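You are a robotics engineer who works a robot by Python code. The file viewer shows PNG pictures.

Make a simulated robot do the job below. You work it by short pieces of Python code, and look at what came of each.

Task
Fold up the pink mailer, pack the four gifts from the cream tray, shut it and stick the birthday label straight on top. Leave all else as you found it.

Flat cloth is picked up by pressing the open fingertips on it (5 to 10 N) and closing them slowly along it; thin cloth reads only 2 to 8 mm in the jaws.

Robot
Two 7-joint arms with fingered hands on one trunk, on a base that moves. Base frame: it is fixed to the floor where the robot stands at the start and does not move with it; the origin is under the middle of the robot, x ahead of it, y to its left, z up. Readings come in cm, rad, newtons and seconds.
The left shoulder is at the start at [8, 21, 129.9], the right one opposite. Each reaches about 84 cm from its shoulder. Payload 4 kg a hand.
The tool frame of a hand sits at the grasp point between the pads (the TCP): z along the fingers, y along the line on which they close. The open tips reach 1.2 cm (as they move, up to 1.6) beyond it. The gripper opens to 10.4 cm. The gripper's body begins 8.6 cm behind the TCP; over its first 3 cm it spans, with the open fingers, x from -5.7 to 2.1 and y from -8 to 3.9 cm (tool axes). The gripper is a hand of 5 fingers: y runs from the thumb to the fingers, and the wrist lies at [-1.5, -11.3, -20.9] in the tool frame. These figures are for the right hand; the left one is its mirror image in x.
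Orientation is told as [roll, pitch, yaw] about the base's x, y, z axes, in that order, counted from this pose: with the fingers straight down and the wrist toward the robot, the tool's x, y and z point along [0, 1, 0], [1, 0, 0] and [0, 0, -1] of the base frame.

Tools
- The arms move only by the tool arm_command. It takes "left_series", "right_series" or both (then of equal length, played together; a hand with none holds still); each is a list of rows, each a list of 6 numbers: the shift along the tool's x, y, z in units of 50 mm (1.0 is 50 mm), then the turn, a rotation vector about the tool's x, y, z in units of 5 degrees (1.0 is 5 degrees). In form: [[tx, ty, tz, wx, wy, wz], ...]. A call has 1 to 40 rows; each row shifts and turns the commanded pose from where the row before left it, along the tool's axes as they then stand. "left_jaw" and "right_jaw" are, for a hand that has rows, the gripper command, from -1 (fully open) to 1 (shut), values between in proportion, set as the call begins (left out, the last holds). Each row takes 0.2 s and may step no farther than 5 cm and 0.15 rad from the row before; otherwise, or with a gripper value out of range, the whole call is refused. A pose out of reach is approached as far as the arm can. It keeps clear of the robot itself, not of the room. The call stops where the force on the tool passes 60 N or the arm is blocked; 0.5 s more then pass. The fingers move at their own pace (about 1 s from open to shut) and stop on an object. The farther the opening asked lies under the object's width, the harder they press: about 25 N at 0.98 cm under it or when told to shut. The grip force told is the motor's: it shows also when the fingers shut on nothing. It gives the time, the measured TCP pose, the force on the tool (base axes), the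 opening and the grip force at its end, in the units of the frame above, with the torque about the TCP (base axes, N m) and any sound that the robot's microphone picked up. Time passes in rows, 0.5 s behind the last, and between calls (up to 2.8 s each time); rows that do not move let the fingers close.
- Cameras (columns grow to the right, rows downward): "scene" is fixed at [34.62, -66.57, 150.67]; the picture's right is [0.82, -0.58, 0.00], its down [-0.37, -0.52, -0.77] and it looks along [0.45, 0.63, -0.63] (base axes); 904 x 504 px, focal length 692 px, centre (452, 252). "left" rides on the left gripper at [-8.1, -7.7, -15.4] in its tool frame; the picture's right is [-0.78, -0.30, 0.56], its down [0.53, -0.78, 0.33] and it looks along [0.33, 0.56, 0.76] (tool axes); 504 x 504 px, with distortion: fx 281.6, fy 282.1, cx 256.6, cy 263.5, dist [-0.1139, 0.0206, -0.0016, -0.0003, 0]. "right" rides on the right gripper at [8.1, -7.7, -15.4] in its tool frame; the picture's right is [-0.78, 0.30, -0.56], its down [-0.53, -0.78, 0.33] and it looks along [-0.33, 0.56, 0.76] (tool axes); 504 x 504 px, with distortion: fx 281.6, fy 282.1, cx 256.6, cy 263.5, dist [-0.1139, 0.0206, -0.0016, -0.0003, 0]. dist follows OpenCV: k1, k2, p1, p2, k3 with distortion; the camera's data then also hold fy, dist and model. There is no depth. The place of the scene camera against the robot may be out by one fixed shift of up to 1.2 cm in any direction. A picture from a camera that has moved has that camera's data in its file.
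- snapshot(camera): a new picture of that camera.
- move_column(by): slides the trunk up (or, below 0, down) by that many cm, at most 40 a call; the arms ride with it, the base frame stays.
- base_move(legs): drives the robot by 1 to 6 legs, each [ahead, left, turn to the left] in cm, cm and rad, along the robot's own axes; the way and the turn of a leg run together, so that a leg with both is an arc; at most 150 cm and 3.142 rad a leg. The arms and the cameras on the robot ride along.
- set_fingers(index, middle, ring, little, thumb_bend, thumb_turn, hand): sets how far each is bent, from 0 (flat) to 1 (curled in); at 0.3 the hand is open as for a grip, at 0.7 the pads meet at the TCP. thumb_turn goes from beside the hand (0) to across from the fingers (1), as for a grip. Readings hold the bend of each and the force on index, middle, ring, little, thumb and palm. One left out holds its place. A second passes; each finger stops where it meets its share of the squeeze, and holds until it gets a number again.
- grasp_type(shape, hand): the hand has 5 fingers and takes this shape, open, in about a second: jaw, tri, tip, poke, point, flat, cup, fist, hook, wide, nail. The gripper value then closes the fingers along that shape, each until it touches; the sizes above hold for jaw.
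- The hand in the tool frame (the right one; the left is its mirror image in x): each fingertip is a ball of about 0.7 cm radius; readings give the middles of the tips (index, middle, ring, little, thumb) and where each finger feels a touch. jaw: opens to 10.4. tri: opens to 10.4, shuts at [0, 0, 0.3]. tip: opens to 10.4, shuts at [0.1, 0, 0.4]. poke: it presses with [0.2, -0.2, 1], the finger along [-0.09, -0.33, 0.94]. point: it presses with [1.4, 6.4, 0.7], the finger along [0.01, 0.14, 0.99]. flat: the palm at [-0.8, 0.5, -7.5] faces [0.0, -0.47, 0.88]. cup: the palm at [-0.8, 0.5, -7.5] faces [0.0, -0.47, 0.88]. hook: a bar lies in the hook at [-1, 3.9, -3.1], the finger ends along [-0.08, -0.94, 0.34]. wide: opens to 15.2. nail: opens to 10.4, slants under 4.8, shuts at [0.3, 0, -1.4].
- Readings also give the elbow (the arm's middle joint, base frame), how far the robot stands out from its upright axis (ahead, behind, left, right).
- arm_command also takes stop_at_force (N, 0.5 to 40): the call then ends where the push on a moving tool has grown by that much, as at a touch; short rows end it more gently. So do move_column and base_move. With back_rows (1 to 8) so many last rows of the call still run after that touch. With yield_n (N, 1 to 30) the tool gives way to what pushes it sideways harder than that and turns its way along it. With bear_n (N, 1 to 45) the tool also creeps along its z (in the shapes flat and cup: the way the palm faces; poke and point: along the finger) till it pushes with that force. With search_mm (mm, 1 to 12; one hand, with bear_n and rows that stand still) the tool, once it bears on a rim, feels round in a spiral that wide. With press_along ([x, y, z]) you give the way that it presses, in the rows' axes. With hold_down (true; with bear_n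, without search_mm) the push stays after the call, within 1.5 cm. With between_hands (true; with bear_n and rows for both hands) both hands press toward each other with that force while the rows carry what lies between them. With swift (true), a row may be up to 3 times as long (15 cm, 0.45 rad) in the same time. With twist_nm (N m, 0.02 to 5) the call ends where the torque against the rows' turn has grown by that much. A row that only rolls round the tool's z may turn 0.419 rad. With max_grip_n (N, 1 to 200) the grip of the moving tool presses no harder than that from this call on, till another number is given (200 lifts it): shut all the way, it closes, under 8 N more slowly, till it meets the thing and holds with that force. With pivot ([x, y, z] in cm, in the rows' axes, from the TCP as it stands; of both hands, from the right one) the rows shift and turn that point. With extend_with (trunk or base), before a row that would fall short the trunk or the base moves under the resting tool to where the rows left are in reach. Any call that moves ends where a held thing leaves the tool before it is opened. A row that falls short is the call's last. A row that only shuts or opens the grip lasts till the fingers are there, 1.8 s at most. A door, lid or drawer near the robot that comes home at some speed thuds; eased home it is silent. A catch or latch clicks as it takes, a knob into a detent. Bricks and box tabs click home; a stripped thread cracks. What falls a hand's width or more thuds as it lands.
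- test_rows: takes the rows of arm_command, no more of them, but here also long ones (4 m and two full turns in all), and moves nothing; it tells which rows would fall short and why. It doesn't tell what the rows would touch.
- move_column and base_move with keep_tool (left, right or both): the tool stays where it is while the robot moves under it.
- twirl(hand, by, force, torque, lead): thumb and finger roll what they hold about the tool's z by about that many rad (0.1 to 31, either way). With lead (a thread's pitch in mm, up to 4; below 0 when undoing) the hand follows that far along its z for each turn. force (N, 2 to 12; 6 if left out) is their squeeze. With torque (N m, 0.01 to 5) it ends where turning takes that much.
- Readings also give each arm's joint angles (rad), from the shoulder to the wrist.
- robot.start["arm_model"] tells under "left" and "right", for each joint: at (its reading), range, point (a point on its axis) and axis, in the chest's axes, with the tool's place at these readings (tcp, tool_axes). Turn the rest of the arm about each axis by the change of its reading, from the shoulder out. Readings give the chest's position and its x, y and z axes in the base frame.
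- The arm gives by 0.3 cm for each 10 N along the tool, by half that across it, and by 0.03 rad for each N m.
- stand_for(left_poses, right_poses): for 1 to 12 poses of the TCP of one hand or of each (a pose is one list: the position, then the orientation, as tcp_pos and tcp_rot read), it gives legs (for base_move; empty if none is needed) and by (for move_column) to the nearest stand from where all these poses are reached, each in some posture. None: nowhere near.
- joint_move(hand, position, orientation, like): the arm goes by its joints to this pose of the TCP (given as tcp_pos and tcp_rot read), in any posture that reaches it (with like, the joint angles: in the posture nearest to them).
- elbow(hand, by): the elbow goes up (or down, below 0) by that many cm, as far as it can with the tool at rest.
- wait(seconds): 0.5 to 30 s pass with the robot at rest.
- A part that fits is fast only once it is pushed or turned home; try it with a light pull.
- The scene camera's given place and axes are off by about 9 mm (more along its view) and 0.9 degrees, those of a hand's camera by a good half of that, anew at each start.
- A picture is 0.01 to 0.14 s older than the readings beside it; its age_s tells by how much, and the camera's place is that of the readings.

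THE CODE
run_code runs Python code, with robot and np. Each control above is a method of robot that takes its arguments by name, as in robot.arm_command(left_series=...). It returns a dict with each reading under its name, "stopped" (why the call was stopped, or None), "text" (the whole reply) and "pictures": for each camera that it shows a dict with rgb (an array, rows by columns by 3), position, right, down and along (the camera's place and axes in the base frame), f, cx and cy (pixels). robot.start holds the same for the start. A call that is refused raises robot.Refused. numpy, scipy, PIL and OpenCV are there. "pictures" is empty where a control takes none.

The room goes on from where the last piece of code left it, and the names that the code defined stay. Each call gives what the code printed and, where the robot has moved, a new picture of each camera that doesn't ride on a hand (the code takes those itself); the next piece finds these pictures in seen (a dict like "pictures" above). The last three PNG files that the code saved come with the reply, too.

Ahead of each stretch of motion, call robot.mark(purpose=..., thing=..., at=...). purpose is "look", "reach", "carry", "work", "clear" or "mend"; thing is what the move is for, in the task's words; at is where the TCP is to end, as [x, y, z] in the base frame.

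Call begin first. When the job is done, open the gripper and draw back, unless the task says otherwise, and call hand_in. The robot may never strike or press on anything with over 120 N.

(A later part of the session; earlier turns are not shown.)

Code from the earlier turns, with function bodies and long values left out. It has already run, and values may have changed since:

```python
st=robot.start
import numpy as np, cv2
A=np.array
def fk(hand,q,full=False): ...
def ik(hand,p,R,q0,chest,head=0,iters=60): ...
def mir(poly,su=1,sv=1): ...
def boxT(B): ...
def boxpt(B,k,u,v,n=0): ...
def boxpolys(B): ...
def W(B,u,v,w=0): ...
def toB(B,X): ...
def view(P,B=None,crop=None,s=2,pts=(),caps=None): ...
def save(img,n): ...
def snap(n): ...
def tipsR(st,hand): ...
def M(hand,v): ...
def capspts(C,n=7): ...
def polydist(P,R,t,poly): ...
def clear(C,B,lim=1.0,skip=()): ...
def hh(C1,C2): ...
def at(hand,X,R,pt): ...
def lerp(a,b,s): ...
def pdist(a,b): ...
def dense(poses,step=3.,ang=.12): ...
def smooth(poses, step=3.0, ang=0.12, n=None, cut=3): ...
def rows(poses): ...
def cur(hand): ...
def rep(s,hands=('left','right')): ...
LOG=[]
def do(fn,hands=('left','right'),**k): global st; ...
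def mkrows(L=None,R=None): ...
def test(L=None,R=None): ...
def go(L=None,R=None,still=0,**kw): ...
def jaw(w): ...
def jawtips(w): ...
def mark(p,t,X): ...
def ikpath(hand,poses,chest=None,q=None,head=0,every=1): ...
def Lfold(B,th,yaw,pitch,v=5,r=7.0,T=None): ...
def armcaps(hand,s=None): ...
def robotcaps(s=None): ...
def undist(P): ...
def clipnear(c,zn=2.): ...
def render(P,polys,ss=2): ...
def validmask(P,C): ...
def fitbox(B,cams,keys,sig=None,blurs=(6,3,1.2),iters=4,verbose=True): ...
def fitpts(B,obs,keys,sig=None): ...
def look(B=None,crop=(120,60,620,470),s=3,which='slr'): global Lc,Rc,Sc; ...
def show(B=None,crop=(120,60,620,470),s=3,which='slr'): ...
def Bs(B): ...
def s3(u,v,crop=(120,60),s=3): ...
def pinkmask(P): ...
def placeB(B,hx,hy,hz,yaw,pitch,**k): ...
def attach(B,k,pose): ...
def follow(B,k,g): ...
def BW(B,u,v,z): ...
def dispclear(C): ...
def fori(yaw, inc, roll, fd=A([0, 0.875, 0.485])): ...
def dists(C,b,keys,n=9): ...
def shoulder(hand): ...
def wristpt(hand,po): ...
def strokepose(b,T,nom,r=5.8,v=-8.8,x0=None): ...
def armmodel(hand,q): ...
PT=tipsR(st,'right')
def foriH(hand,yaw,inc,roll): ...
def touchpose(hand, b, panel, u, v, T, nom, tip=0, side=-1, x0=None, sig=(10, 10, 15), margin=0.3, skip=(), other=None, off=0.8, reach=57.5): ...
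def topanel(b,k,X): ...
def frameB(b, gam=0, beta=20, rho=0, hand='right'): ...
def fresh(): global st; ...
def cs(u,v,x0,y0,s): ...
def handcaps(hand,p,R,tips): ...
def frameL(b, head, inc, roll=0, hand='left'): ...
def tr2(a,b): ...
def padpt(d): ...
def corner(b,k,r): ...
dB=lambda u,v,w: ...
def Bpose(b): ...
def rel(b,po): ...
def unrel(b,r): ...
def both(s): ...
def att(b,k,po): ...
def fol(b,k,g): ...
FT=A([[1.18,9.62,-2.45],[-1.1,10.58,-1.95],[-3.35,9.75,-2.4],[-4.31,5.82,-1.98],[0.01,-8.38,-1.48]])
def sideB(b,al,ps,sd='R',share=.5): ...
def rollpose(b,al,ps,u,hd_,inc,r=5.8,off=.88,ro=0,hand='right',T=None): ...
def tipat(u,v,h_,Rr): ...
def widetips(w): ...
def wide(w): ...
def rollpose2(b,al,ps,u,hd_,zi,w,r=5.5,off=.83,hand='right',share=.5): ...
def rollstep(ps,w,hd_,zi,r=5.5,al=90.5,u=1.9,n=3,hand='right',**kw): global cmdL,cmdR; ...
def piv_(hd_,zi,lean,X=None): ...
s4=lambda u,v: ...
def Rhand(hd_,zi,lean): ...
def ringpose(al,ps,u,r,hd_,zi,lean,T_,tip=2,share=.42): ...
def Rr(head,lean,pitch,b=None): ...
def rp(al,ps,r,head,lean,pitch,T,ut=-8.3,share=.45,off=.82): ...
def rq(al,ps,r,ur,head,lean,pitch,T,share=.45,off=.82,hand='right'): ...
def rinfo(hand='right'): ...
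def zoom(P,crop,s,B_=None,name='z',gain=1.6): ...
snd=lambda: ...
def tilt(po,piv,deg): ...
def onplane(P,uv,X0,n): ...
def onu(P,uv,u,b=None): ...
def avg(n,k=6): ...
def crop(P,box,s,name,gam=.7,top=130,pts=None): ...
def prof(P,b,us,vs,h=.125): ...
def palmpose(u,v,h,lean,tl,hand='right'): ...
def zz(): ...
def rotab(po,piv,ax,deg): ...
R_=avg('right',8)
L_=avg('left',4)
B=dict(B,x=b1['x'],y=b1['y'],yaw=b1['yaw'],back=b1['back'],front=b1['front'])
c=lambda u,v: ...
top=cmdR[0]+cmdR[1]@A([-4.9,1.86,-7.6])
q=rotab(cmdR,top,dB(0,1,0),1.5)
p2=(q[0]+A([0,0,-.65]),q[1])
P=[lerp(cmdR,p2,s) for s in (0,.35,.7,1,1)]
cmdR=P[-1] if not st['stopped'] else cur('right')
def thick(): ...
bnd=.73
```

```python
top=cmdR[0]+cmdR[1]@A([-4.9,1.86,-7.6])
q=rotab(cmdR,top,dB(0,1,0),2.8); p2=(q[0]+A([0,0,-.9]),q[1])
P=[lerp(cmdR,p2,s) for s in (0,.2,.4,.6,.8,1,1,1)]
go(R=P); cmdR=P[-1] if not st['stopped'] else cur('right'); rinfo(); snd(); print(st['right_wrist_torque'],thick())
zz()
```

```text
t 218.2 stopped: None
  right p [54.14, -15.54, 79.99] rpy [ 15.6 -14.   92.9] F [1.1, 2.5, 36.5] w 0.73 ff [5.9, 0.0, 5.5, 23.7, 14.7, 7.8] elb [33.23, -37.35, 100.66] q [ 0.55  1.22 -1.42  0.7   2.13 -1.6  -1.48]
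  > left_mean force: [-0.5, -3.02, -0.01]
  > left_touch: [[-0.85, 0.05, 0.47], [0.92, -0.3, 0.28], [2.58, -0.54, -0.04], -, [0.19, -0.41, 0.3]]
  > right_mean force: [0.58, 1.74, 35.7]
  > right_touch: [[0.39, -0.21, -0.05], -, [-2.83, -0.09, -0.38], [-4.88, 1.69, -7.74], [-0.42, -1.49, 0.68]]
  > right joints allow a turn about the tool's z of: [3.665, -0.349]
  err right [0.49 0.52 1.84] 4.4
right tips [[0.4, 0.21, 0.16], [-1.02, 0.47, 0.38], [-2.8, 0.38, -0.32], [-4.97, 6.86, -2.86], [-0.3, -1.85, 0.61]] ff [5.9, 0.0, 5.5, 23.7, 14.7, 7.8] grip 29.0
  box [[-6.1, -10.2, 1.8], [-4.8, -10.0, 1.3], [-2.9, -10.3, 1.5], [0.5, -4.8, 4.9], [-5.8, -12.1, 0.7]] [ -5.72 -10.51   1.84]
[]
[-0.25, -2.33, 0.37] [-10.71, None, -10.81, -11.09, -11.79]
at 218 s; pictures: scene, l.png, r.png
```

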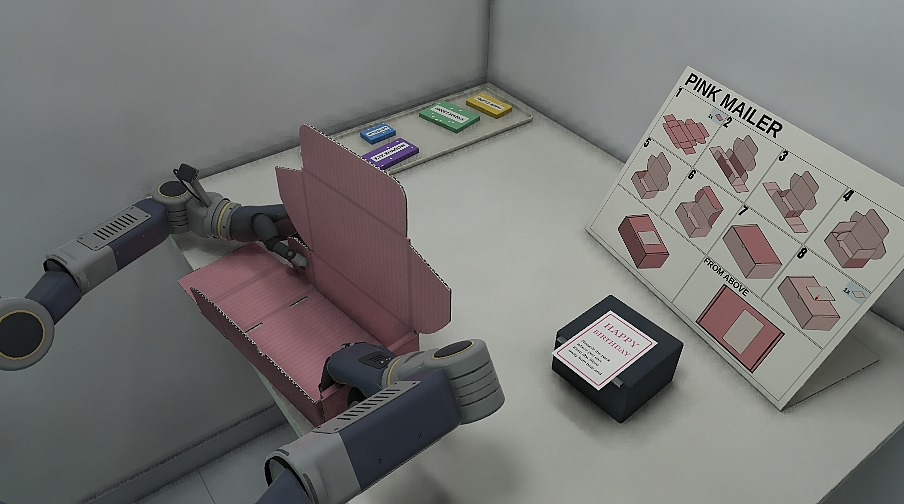

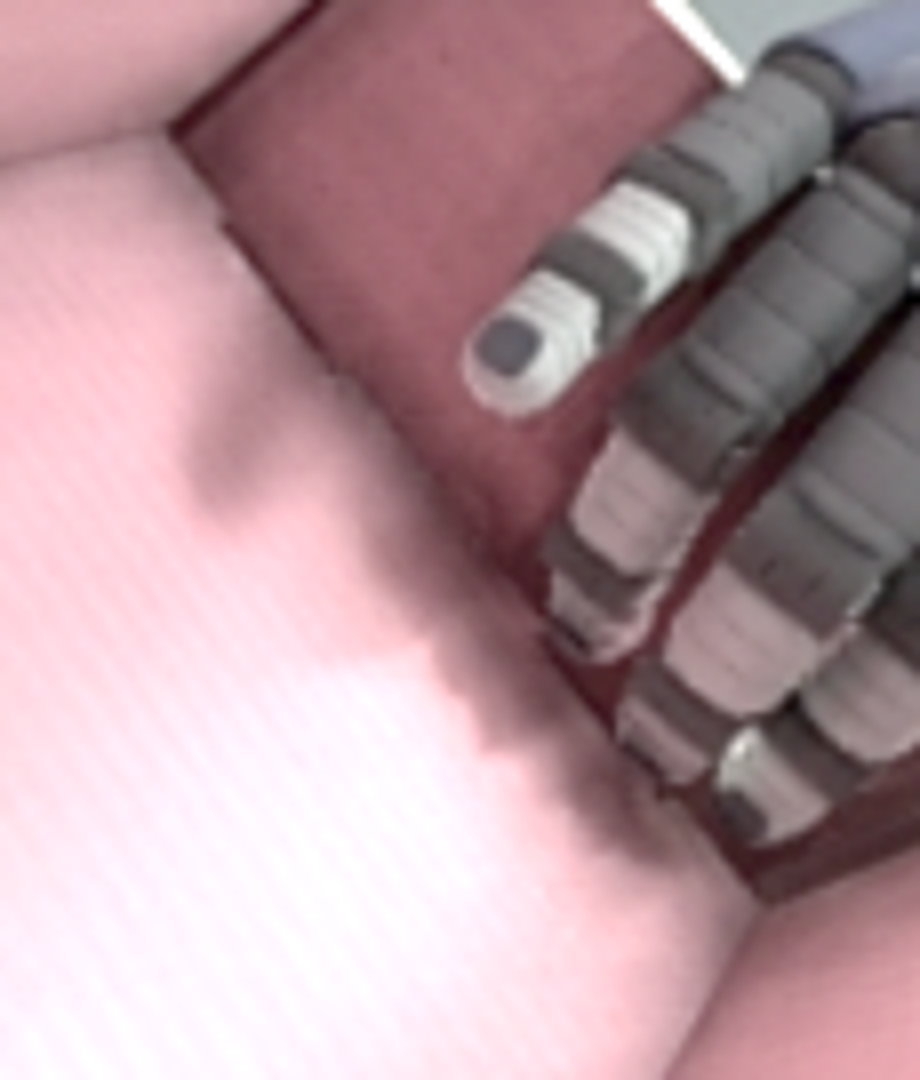

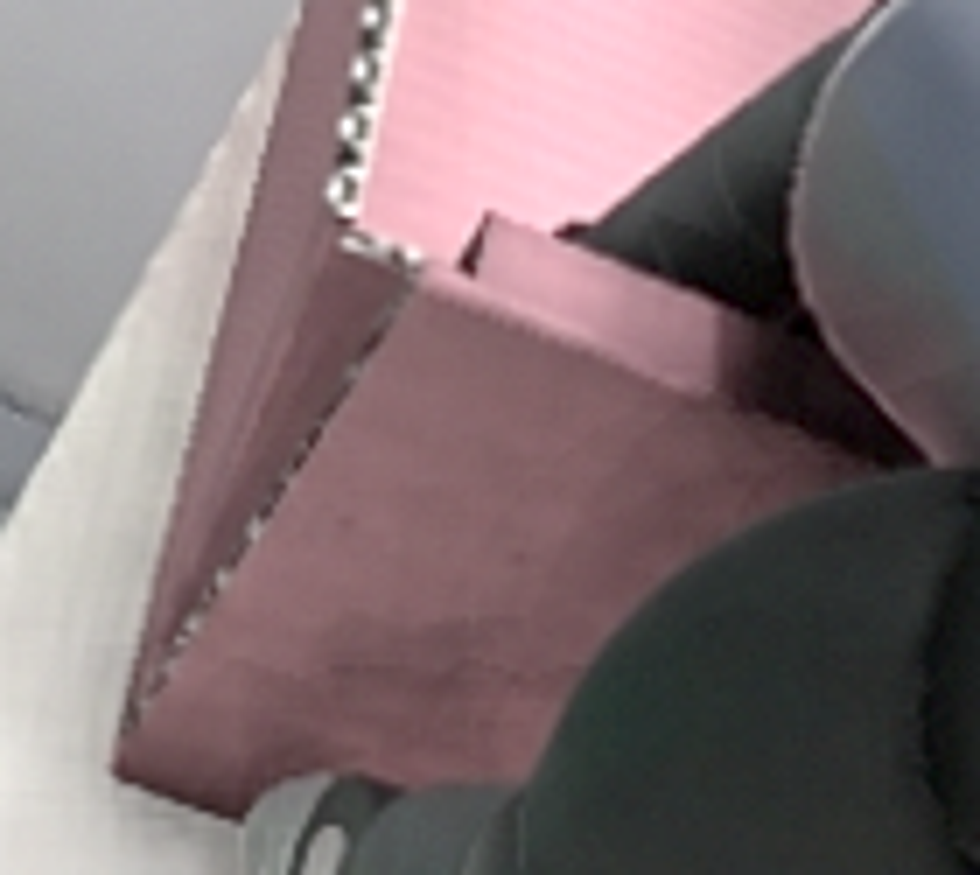

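```python
R_=avg('right',8); L_=avg('left',8); S_=avg('scene',4)
b1=fitbox(sideB(dict(B,back=91),90,180),[S_,L_,R_],['x','y','yaw','back','front','lid'],blurs=(3,2,1.2))
B=dict(B,x=b1['x'],y=b1['y'],yaw=b1['yaw'],back=b1['back'],front=b1['front'])
look(b1,crop=(180,200,480,490),s=4,which='sr')
crop(L_,(345,320,435,440),11,'l.png',top=130)
print(st['text'][-600:]); print(st.keys())
```

```text
fit {'x': (58.05, 0.03), 'y': (-4.32, 0.03), 'yaw': (8.91, 0.08), 'back': (90.21, 0.15), 'front': (86.17, 0.35), 'lid': (-0.24, 0.24)} res 816.3
0.47, 0.38], [-2.8, 0.38, -0.32], [-4.97, 6.86, -2.86], [-0.3, -1.85, 0.61]]
right_touch: [[0.39, -0.21, -0.05], -, [-2.83, -0.09, -0.38], [-4.88, 1.69, -7.74], [-0.42, -1.49, 0.68]]
right_joint angles: [0.548, 1.22, -1.417, 0.702, 2.133, -1.604, -1.475]
right_elbow: [33.23, -37.35, 100.66]
right joints allow a turn about the tool's z of: [3.665, -0.349]
trunk travel left (down, up): [-48.8, 35.2]
robot x, y, heading: [2.35, 0.22, -0.002]
stands out: [65.8, 27.0, 35.5, 44.3]
chest position: [2.14, -0.01, 111.24]
chest axes: [[1.0, -0.003, 0.0012], [0.003, 1.0, -0.0006], [-0.0012, 0.0006, 1.0]]
dict_keys(['stopped', 'text', 'time_s', 'left_tcp_pos', 'left_tcp_rot', 'left_ft_force', 'left_mean force', 'left_wrist_torque', 'left_gripper_width', 'left_finger_force', 'left_shape', 'left_bend', 'left_finger forces', 'left_fingertips', 'left_touch', 'left_joint angles', 'left_elbow', 'right_tcp_pos', 'right_tcp_rot', 'right_ft_force', 'right_mean force', 'right_wrist_torque', 'right_gripper_width', 'right_finger_force', 'right_shape', 'right_bend', 'right_finger forces', 'right_fingertips', 'right_touch', 'right_joint angles', 'right_elbow', "right joints allow a turn about the tool's z of", 'trunk travel left (down, up)', 'robot x, y, heading',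 'stands out', 'chest position', 'chest axes', 'pictures'])
at 218 s; pictures: s.png, r.png, l.png
```

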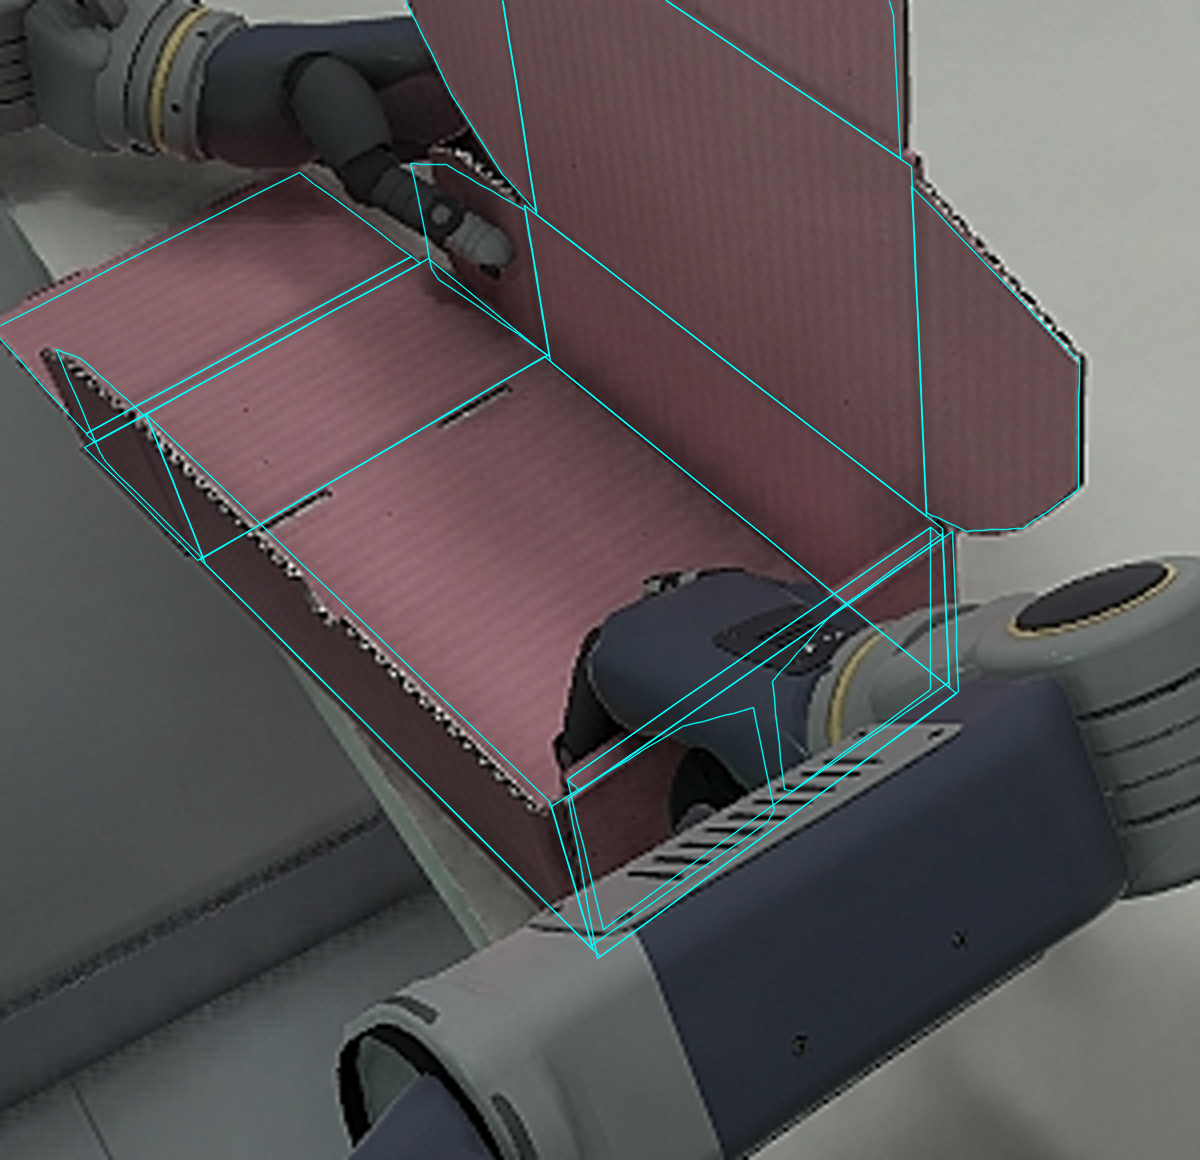

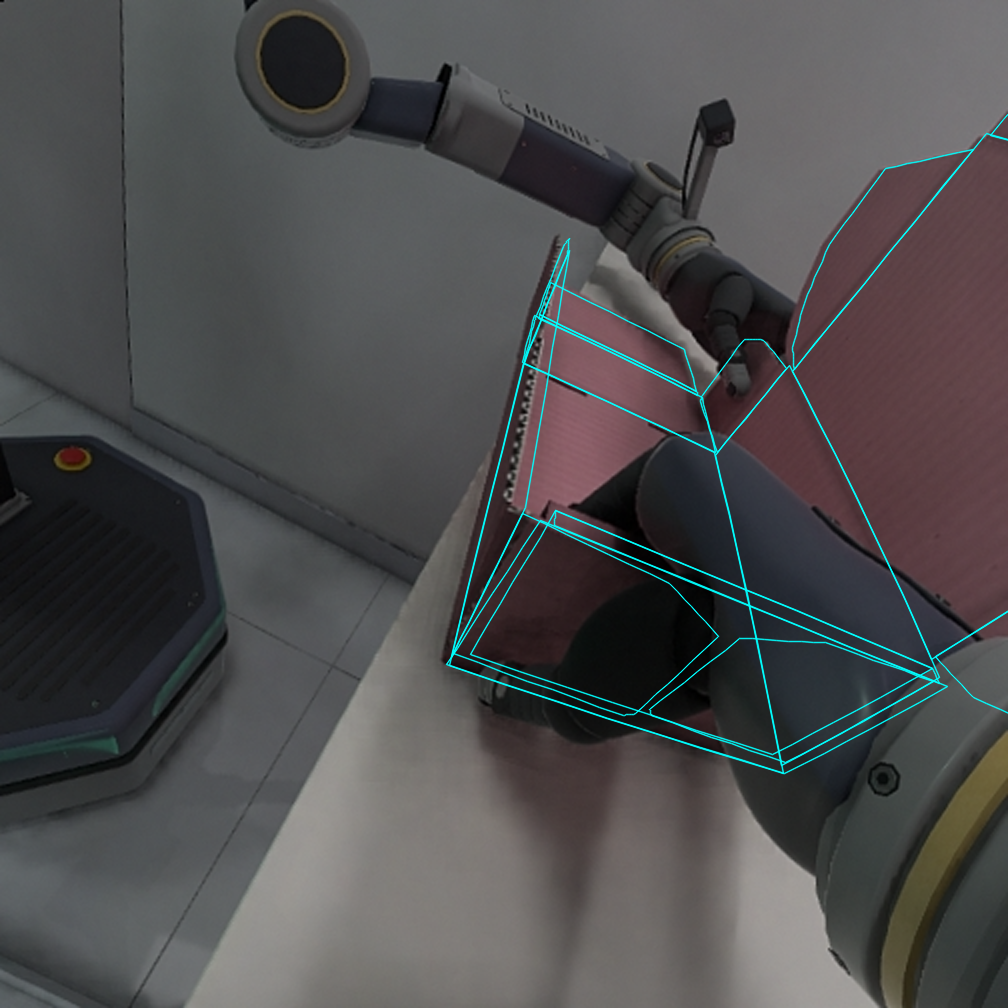

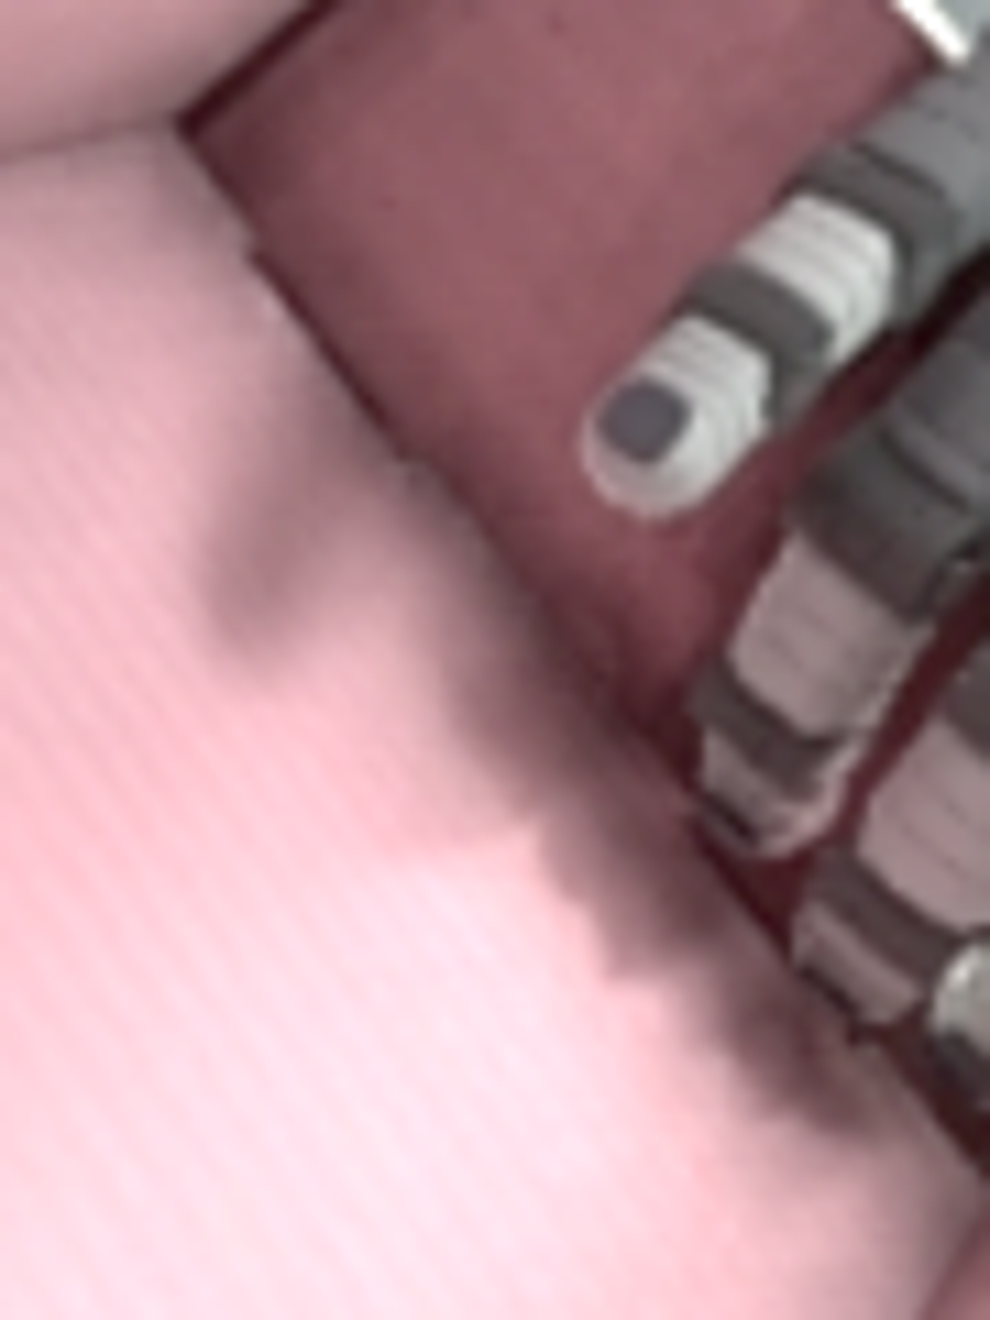

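```python
go(R=[cmdR,cmdR],max_grip_n=40)
do('set_fingers',hands=('right',),hand='right',index=.78,middle=.78,ring=.78); rinfo(); print(thick(),st['right_bend']); snd()
zz()
```

```text
t 218.9 stopped: None
  right p [54.1, -15.52, 80.01] rpy [ 15.9 -13.9  93. ] F [-0.1, 3.7, 35.8] w 0.82 ff [5.2, 0.1, 10.8, 22.6, 14.9, 9.1] elb [33.23, -37.35, 100.66] q [ 0.55  1.22 -1.42  0.7   2.14 -1.61 -1.48]
  > left_mean force: [-0.85, -2.68, 0.24]
  > left_touch: [[-0.84, -0.09, 0.46], [0.85, -0.32, 0.2], [2.73, -0.5, 0.04], -, [0.22, -0.37, 0.29]]
  > right_mean force: [0.49, 2.36, 35.7]
  > right_touch: [[0.52, -0.3, 0.05], -, [-2.98, -0.12, -0.4], [-4.92, 1.74, -7.67], [-0.4, -1.55, 0.74]]
  > right joints allow a turn about the tool's z of: [3.665, -0.349]
  err right [0.45 0.54 1.86] 4.2
t 219.8 stopped: None
  right p [54.06, -15.57, 79.96] rpy [ 16.2 -14.3  92.8] F [1.1, 6.2, 35.5] w 0.89 ff [3.9, 7.5, 9.3, 21.0, 21.2, 9.8] elb [32.94, -37.41, 100.38] q [ 0.55  1.22 -1.42  0.7   2.14 -1.61 -1.47]
  > left_mean force: [-0.44, -3.77, 0.78]
  > left_touch: [[-0.15, 0.02, 0.34], [0.86, -0.13, 0.33], [2.7, -0.56, 0.07], -, [0.21, -0.4, 0.19]]
  > right_mean force: [0.3, 4.36, 36.26]
  > right_touch: [[0.76, -0.35, -0.14], [-1.14, -0.34, -0.04], [-2.99, -0.2, -0.5], [-4.86, 1.65, -7.75], [-0.62, -1.63, 0.76]]
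right tips [[0.69, 0.11, -0.01], [-1.01, 0.18, -0.09], [-3.04, 0.26, -0.4], [-4.97, 6.86, -2.86], [-0.37, -1.97, 0.56]] ff [3.9, 7.5, 9.3, 21.0, 21.2, 9.8] grip 36.3
  box [[-6.3, -10.4, 2.0], [-4.7, -10.4, 1.7], [-2.6, -10.5, 1.4], [0.5, -4.8, 4.8], [-5.7, -12.3, 0.7]] [ -5.69 -10.5    1.81]
[-10.85, -10.88, -10.92, -11.12, -11.89] [0.73, 0.72, 0.72, 0.15, 0.66, 1.0]
[]
at 220 s; pictures: scene, l.png, r.png
```

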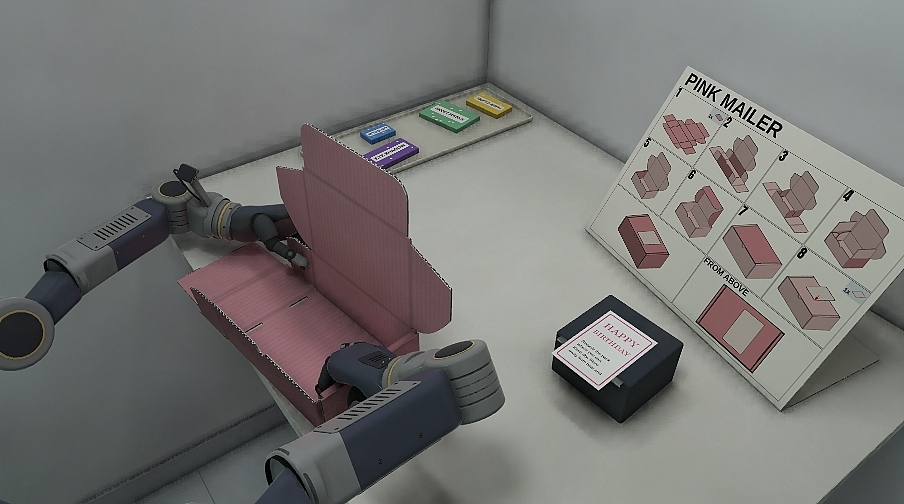

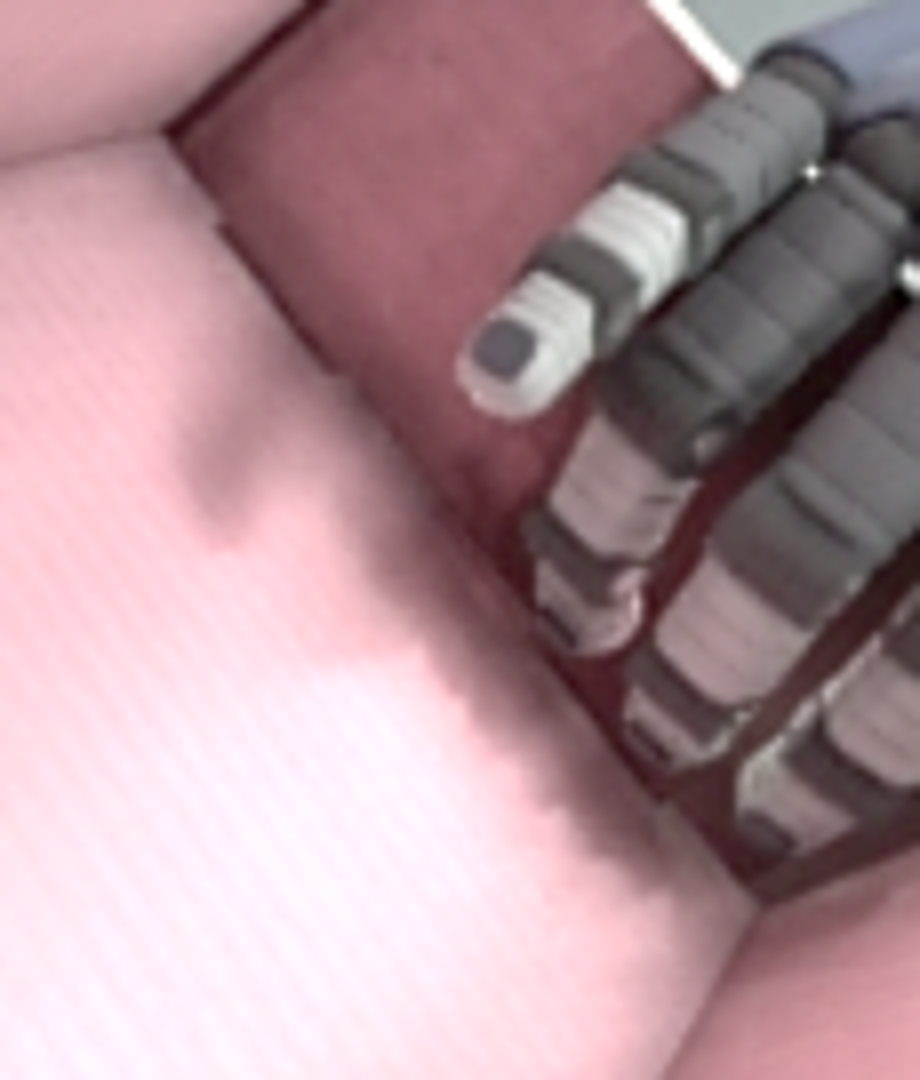

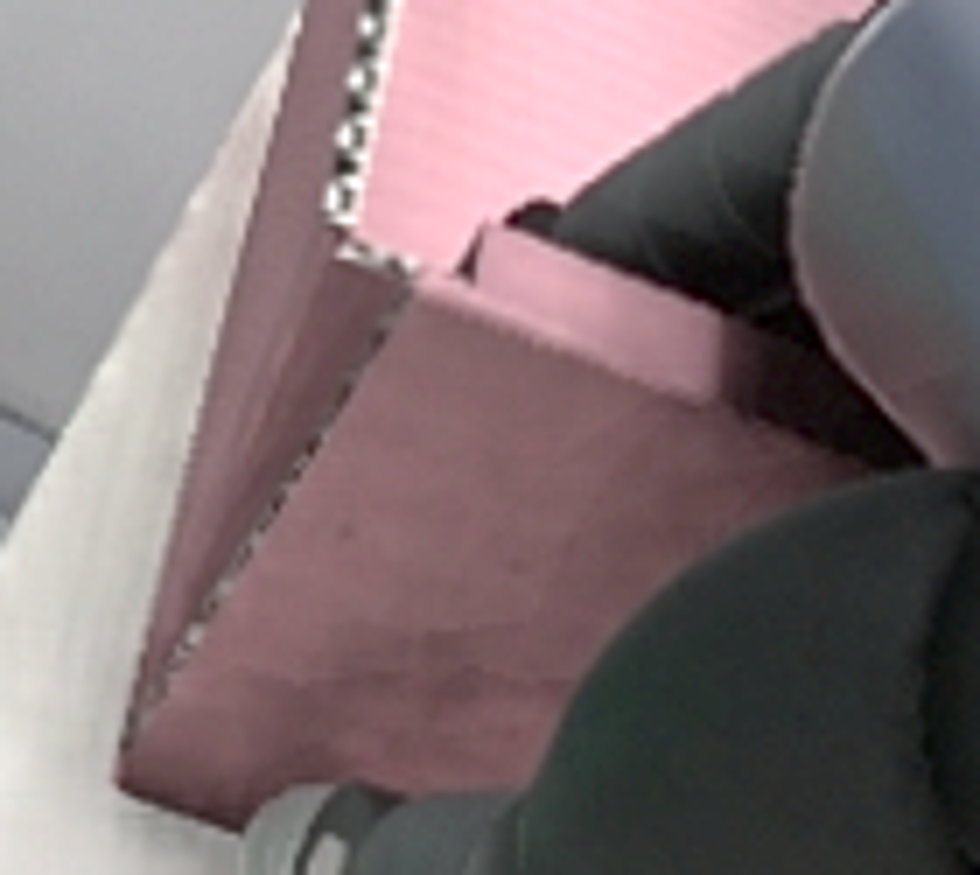

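```python
do('set_fingers',hands=('right',),hand='right',index=.62,middle=.62,ring=.62); rinfo(); print(thick(),st['right_bend']); snd()
pm,Rm=cur('right'); p2=(pm+A([0,0,.45]),Rm)
P=[lerp(cmdR,p2,s) for s in (0,.3,.6,.8,1,1)]
go(R=P); cmdR=P[-1] if not st['stopped'] else cur('right'); rinfo(); snd(); print(thick())
zz()
```

```text
t 221.1 stopped: None
  right p [54.25, -15.77, 79.92] rpy [ 15.5 -13.5  93.3] F [0.7, 1.4, 33.9] w 2.11 ff [0.1, 0.0, 0.1, 27.6, 7.9, 8.6] elb [33.01, -37.49, 100.72] q [ 0.55  1.22 -1.42  0.7   2.13 -1.61 -1.48]
  > left_mean force: [0.51, -2.95, 1.61]
  > left_touch: [[-0.76, -0.01, 0.35], [0.93, -0.32, 0.35], [2.61, -0.61, -0.14], -, [-0.02, -0.41, 0.35]]
  > right_mean force: [0.58, 2.25, 35.82]
  > right_touch: [-, -, -, [-4.88, 1.86, -7.71], [-0.31, -1.21, 0.51]]
right tips [[0.85, 1.73, 0.27], [-0.98, 1.64, 0.48], [-3.31, 1.81, 0.02], [-4.97, 6.86, -2.86], [-0.28, -1.74, 0.43]] ff [0.1, 0.0, 0.1, 27.6, 7.9, 8.6] grip 22.0
  box [[-6.3, -9.0, 2.1], [-4.5, -9.0, 1.4], [-2.2, -9.1, 1.3], [0.6, -5.0, 4.8], [-5.5, -12.3, 0.9]] [ -5.53 -10.73   1.77]
[None, None, None, -11.01, -11.78] [0.63, 0.62, 0.61, 0.14, 0.66, 1.0]
[]
t 222.3 stopped: None
  right p [54.24, -15.77, 80.39] rpy [ 15.6 -13.5  93. ] F [-0.2, 0.3, 2.1] w 1.75 ff [0.0, 0.0, 0.0, 5.9, 4.3, 0.1] elb [33.05, -38.08, 101.27] q [ 0.56  1.23 -1.44  0.74  2.15 -1.6  -1.46]
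  > left_touch: [[-0.14, 0.03, 0.29], [0.89, -0.04, 0.33], [2.59, -0.59, 0.02], -, [0.2, -0.45, 0.21]]
  > right_touch: [-, -, -, [-5.03, 1.9, -7.35], [-0.02, -0.92, 0.62]]
  > right joints allow a turn about the tool's z of: [3.84, -0.524]
  err right [-0.01  0.    0.02] 0.3
right tips [[0.81, 1.54, 0.29], [-0.98, 1.57, 0.48], [-3.31, 1.64, 0.06], [-4.97, 6.86, -2.86], [-0.14, -1.5, 0.4]] ff [0.0, 0.0, 0.0, 5.9, 4.3, 0.1] grip 5.4
  box [[-6.2, -9.1, 2.5], [-4.6, -9.1, 1.9], [-2.2, -9.2, 1.7], [0.6, -5.0, 5.2], [-5.7, -12.1, 1.5]] [ -5.54 -10.72   2.24]
[]
[None, None, None, -10.91, -11.46]
at 222 s; pictures: scene, l.png, r.png
```

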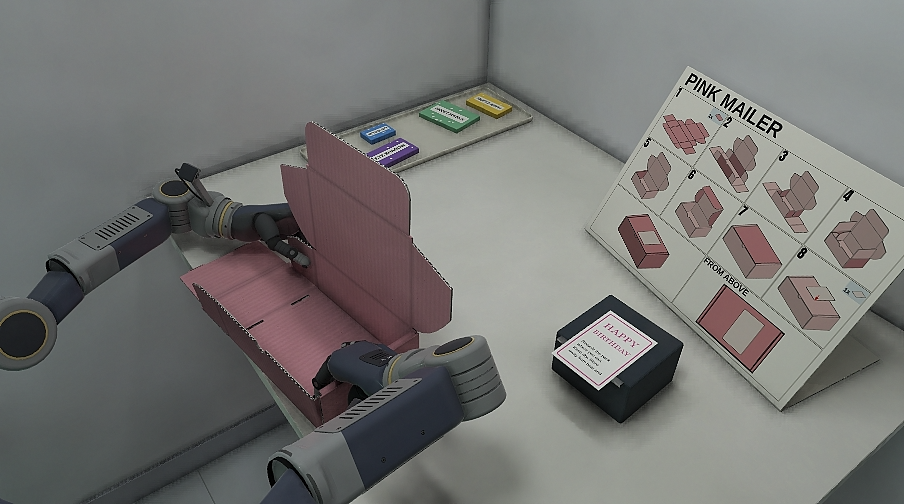

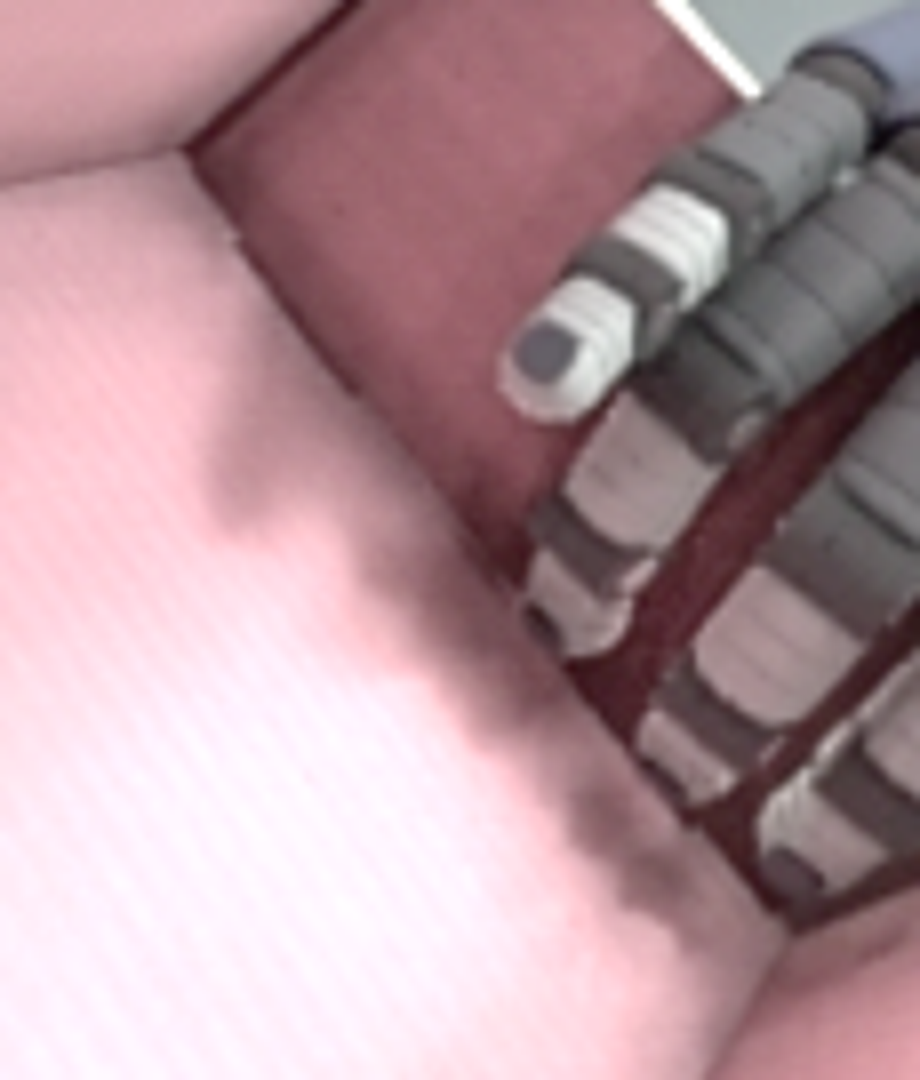

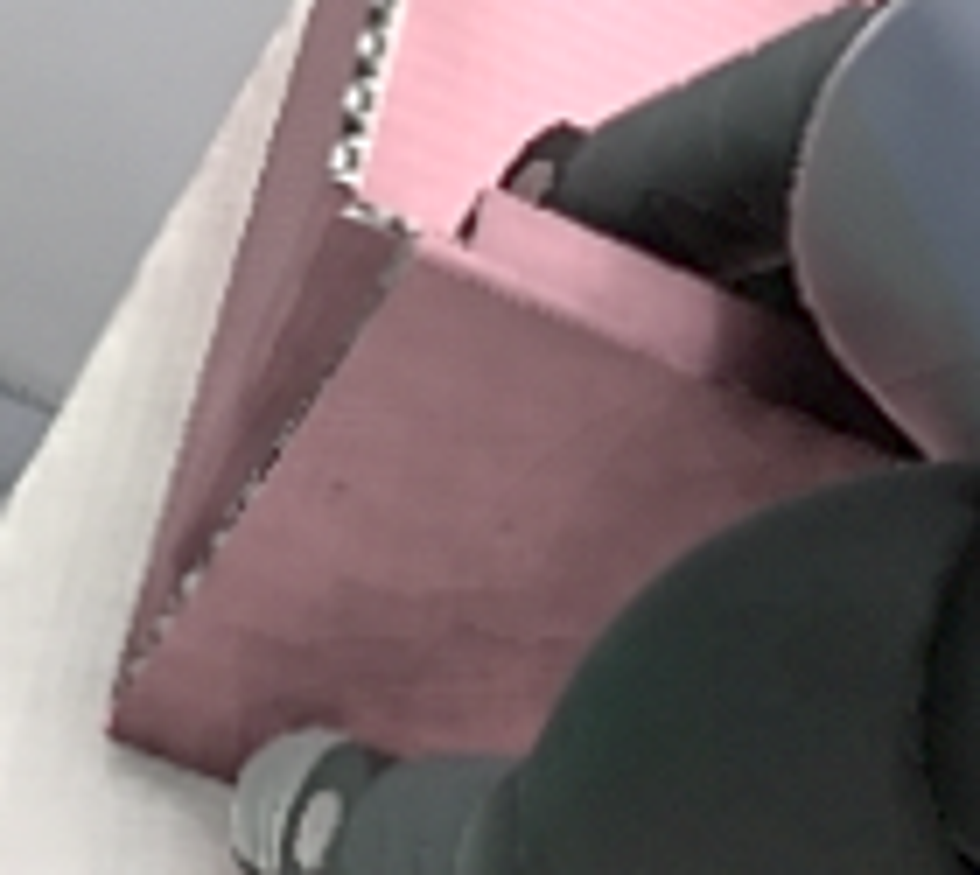

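```python
r=robot.snapshot(camera='left'); print({k:(v if k!='pictures' else list(v['left'].keys())) for k,v in r.items()})
import dis
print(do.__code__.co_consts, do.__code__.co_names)
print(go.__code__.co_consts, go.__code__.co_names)
print([k for k in robot.start if k not in ('pictures',)])
print([a for a in dir(robot) if not a.startswith('_')])
```

```text
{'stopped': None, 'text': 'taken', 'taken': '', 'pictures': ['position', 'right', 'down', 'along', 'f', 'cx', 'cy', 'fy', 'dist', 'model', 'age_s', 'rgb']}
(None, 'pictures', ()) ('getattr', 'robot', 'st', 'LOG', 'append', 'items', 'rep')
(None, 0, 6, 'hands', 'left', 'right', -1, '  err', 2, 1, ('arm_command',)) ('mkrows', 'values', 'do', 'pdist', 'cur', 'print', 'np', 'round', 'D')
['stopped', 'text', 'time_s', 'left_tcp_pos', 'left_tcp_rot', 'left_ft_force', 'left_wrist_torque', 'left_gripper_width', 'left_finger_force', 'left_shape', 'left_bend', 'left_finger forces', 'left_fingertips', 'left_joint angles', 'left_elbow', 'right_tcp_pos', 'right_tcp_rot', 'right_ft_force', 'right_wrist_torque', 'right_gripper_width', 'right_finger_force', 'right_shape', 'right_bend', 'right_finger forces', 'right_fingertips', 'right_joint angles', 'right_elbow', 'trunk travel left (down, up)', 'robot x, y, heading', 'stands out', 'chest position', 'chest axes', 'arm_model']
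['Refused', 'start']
at 222 s; pictures: none, as the robot has not moved
```

```python
print(len(LOG), type(LOG[-1]))
keys=set()
for e in LOG:
    d=e[-1] if isinstance(e,tuple) else e
    if isinstance(d,dict):
        keys|=set(d.keys())
        t=d.get('text','')
        if any(w in t.lower() for w in ('sound','click','heard','thud','microph')): print(d.get('time_s'),[l for l in t.split('\n') if any(w in l.lower() for w in ('sound','click','heard','thud','microph'))])
print(keys)
L_=avg('left',10)
crop(L_,(355,325,445,440),12,'l.png',top=130)
```

```text
95 <class 'tuple'>
{'right_fingertips', 'stopped', 'left_tcp_rot', 'left_fingertips', 'right_gripper_width', 'right_mean force', 'right_finger_force', 'stopped in row 3 (right hand)', 'right_joint angles', 'trunk travel left (down, up)', 'stands out', "left joints allow a turn about the tool's z of", 'left_ft_force', 'left_bend', 'right_tcp_rot', 'left_gripper_width', 'left_mean force', 'right_ft_force', 'right_elbow', 'robot x, y, heading', 'left_joint angles', 'right_bend', 'stopped in row 7 (right hand)', 'left_touch', 'stopped in leg 1', 'left_finger_force', 'right_finger forces', 'left_wrist_torque', "right joints allow a turn about the tool's z of", 'right_touch', 'stopped in row 12 (right hand)', 'stopped in row 5 (right hand)', 'left_elbow', 'left_finger forces', 'right_shape', 'left_shape', 'chest axes', 'right_wrist_torque', 'time_s', 'stopped in row 9 (right hand)', 'text', 'left_tcp_pos', 'right_tcp_pos', 'chest position', 'stopped in row 6 (right hand)'}
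at 222 s; pictures: l.png
```

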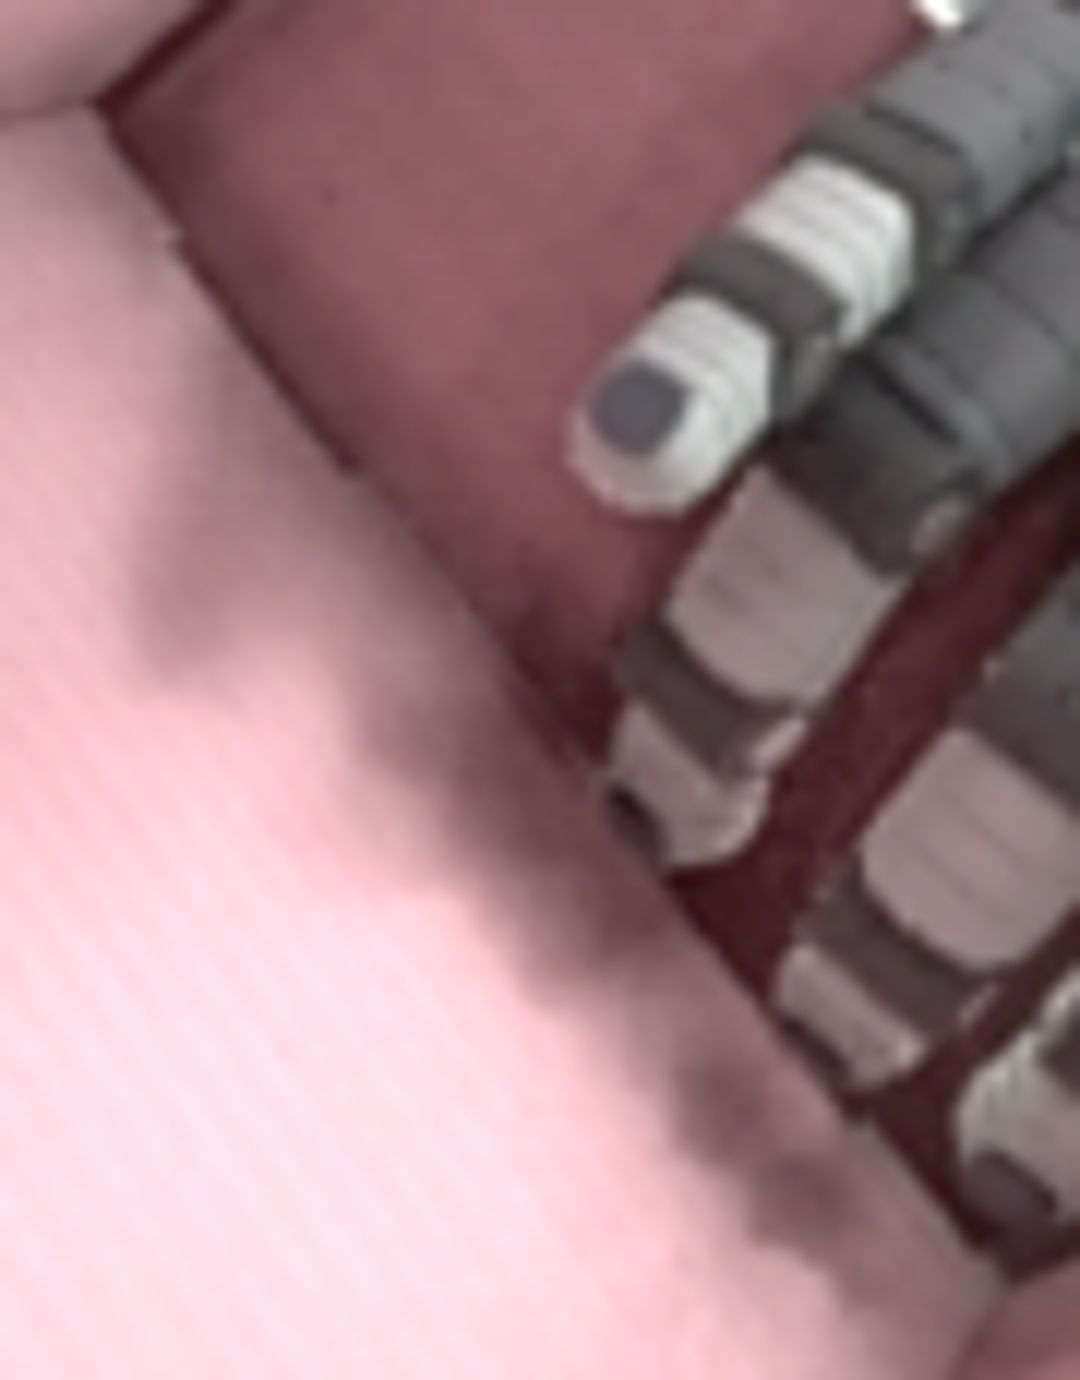

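```python
b1=fitbox(sideB(dict(B,back=88),90,180),[snap('scene'),snap('left'),snap('right')],['x','y','yaw','back','front'],blurs=(3,2,1.2))
B=dict(B,x=b1['x'],y=b1['y'],yaw=b1['yaw'],back=b1['back'],front=b1['front'],oR=90,sR=90,iR=90,eFR=90,eBR=90,lid=0)
print(FT,PT,sep='\n')
import itertools
def tabclear(C):
    out=[]
    for n,a,b_,r in C:
        for t in np.linspace(0,1,6):
            X=a+(b_-a)*t; dx=50.1-X[0]; dz=X[2]-78.02; lo=74.0-X[2]
            d=(np.hypot(max(dx,0),max(dz,lo,0)) if (dx>0 or dz>0 or lo>0) else max(dx,dz))-r
            out.append((round(float(d),2),n))
    return min(out)
for Bt in [dict(B,x=55,y=-7,yaw=12),dict(B,x=55.5,y=-7.5,yaw=13),dict(B,x=54,y=-7,yaw=10)]:
    Bt=dict(Bt,eFL=87,eBL=87)
    print({k:round(Bt[k],1) for k in('x','y','yaw')})
    for al,u,hd,inc in [(0,-3,56,-2),(10,-3,56,-2),(30,-2,58,-4),(60,0,62,-7),(89,2,65,-10)]:
        b,po=rollpose(Bt,al,0,u,hd,inc,hand='left')
        C=handcaps('left',*po,FT*[-1,1,1] if FT[0][0]>0 else FT)
        print('  ',al,np.round(po[0],1),tabclear(C),clear(C,b,.3))
```

```text
fit {'x': (58.22, 0.03), 'y': (-4.08, 0.03), 'yaw': (7.8, 0.09), 'back': (89.5, 0.1), 'front': (85.2, 0.37)} res 757.0
[[ 1.18  9.62 -2.45]
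 [-1.1  10.58 -1.95]
 [-3.35  9.75 -2.4 ]
 [-4.31  5.82 -1.98]
 [ 0.01 -8.38 -1.48]]
[[ 1.22  9.77 -2.5 ]
 [-0.89 -1.15 -4.9 ]
 [-2.55 -1.51 -5.4 ]
 [-4.14 -1.6  -5.82]
 [ 0.45  1.32 -0.84]]
{'x': 55, 'y': -7, 'yaw': 12}
   0 [40.2 22.3 70.1] (3.38, 'idx3') [('iL', 'mid2', -0.0)]
   10 [40.2 22.3 72.6] (3.69, 'idx3') [('iL', 'mid3', -0.13)]
   30 [41.8 21.1 77.1] (6.23, 'idx3') [('iL', 'ring3', -0.64)]
   60 [45.4 16.9 82.2] (8.49, 'thumb2') [('iL', 'mid3', -0.79)]
   89 [49.2 10.7 84.2] (4.92, 'thumb3') [('iL', 'mid3', -0.75)]
{'x': 55.5, 'y': -7.5, 'yaw': 13}
   0 [40.1 21.6 70.1] (3.32, 'idx3') [('iL', 'mid2', -0.0)]
   10 [40.2 21.5 72.6] (3.64, 'idx3') [('iL', 'mid3', -0.13)]
   30 [41.8 20.4 77.1] (6.2, 'idx3') [('iL', 'ring3', -0.64)]
   60 [45.5 16.2 82.2] (8.49, 'thumb2') [('iL', 'mid3', -0.79)]
   89 [49.4 10.1 84.2] (4.83, 'thumb3') [('iL', 'mid3', -0.75)]
{'x': 54, 'y': -7, 'yaw': 10}
   0 [40.2 22.8 70.1] (3.49, 'idx3') [('iL', 'mid2', -0.0)]
   10 [40.2 22.8 72.6] (3.8, 'idx3') [('iL', 'mid3', -0.13)]
   30 [41.8 21.6 77.1] (6.29, 'idx3') [('iL', 'ring3', -0.64)]
   60 [45.2 17.2 82.2] (8.47, 'thumb2') [('iL', 'mid3', -0.79)]
   89 [48.9 10.9 84.2] (5.08, 'thumb3') [('iL', 'mid3', -0.75)]
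at 222 s; pictures: none, as the robot has not moved
```

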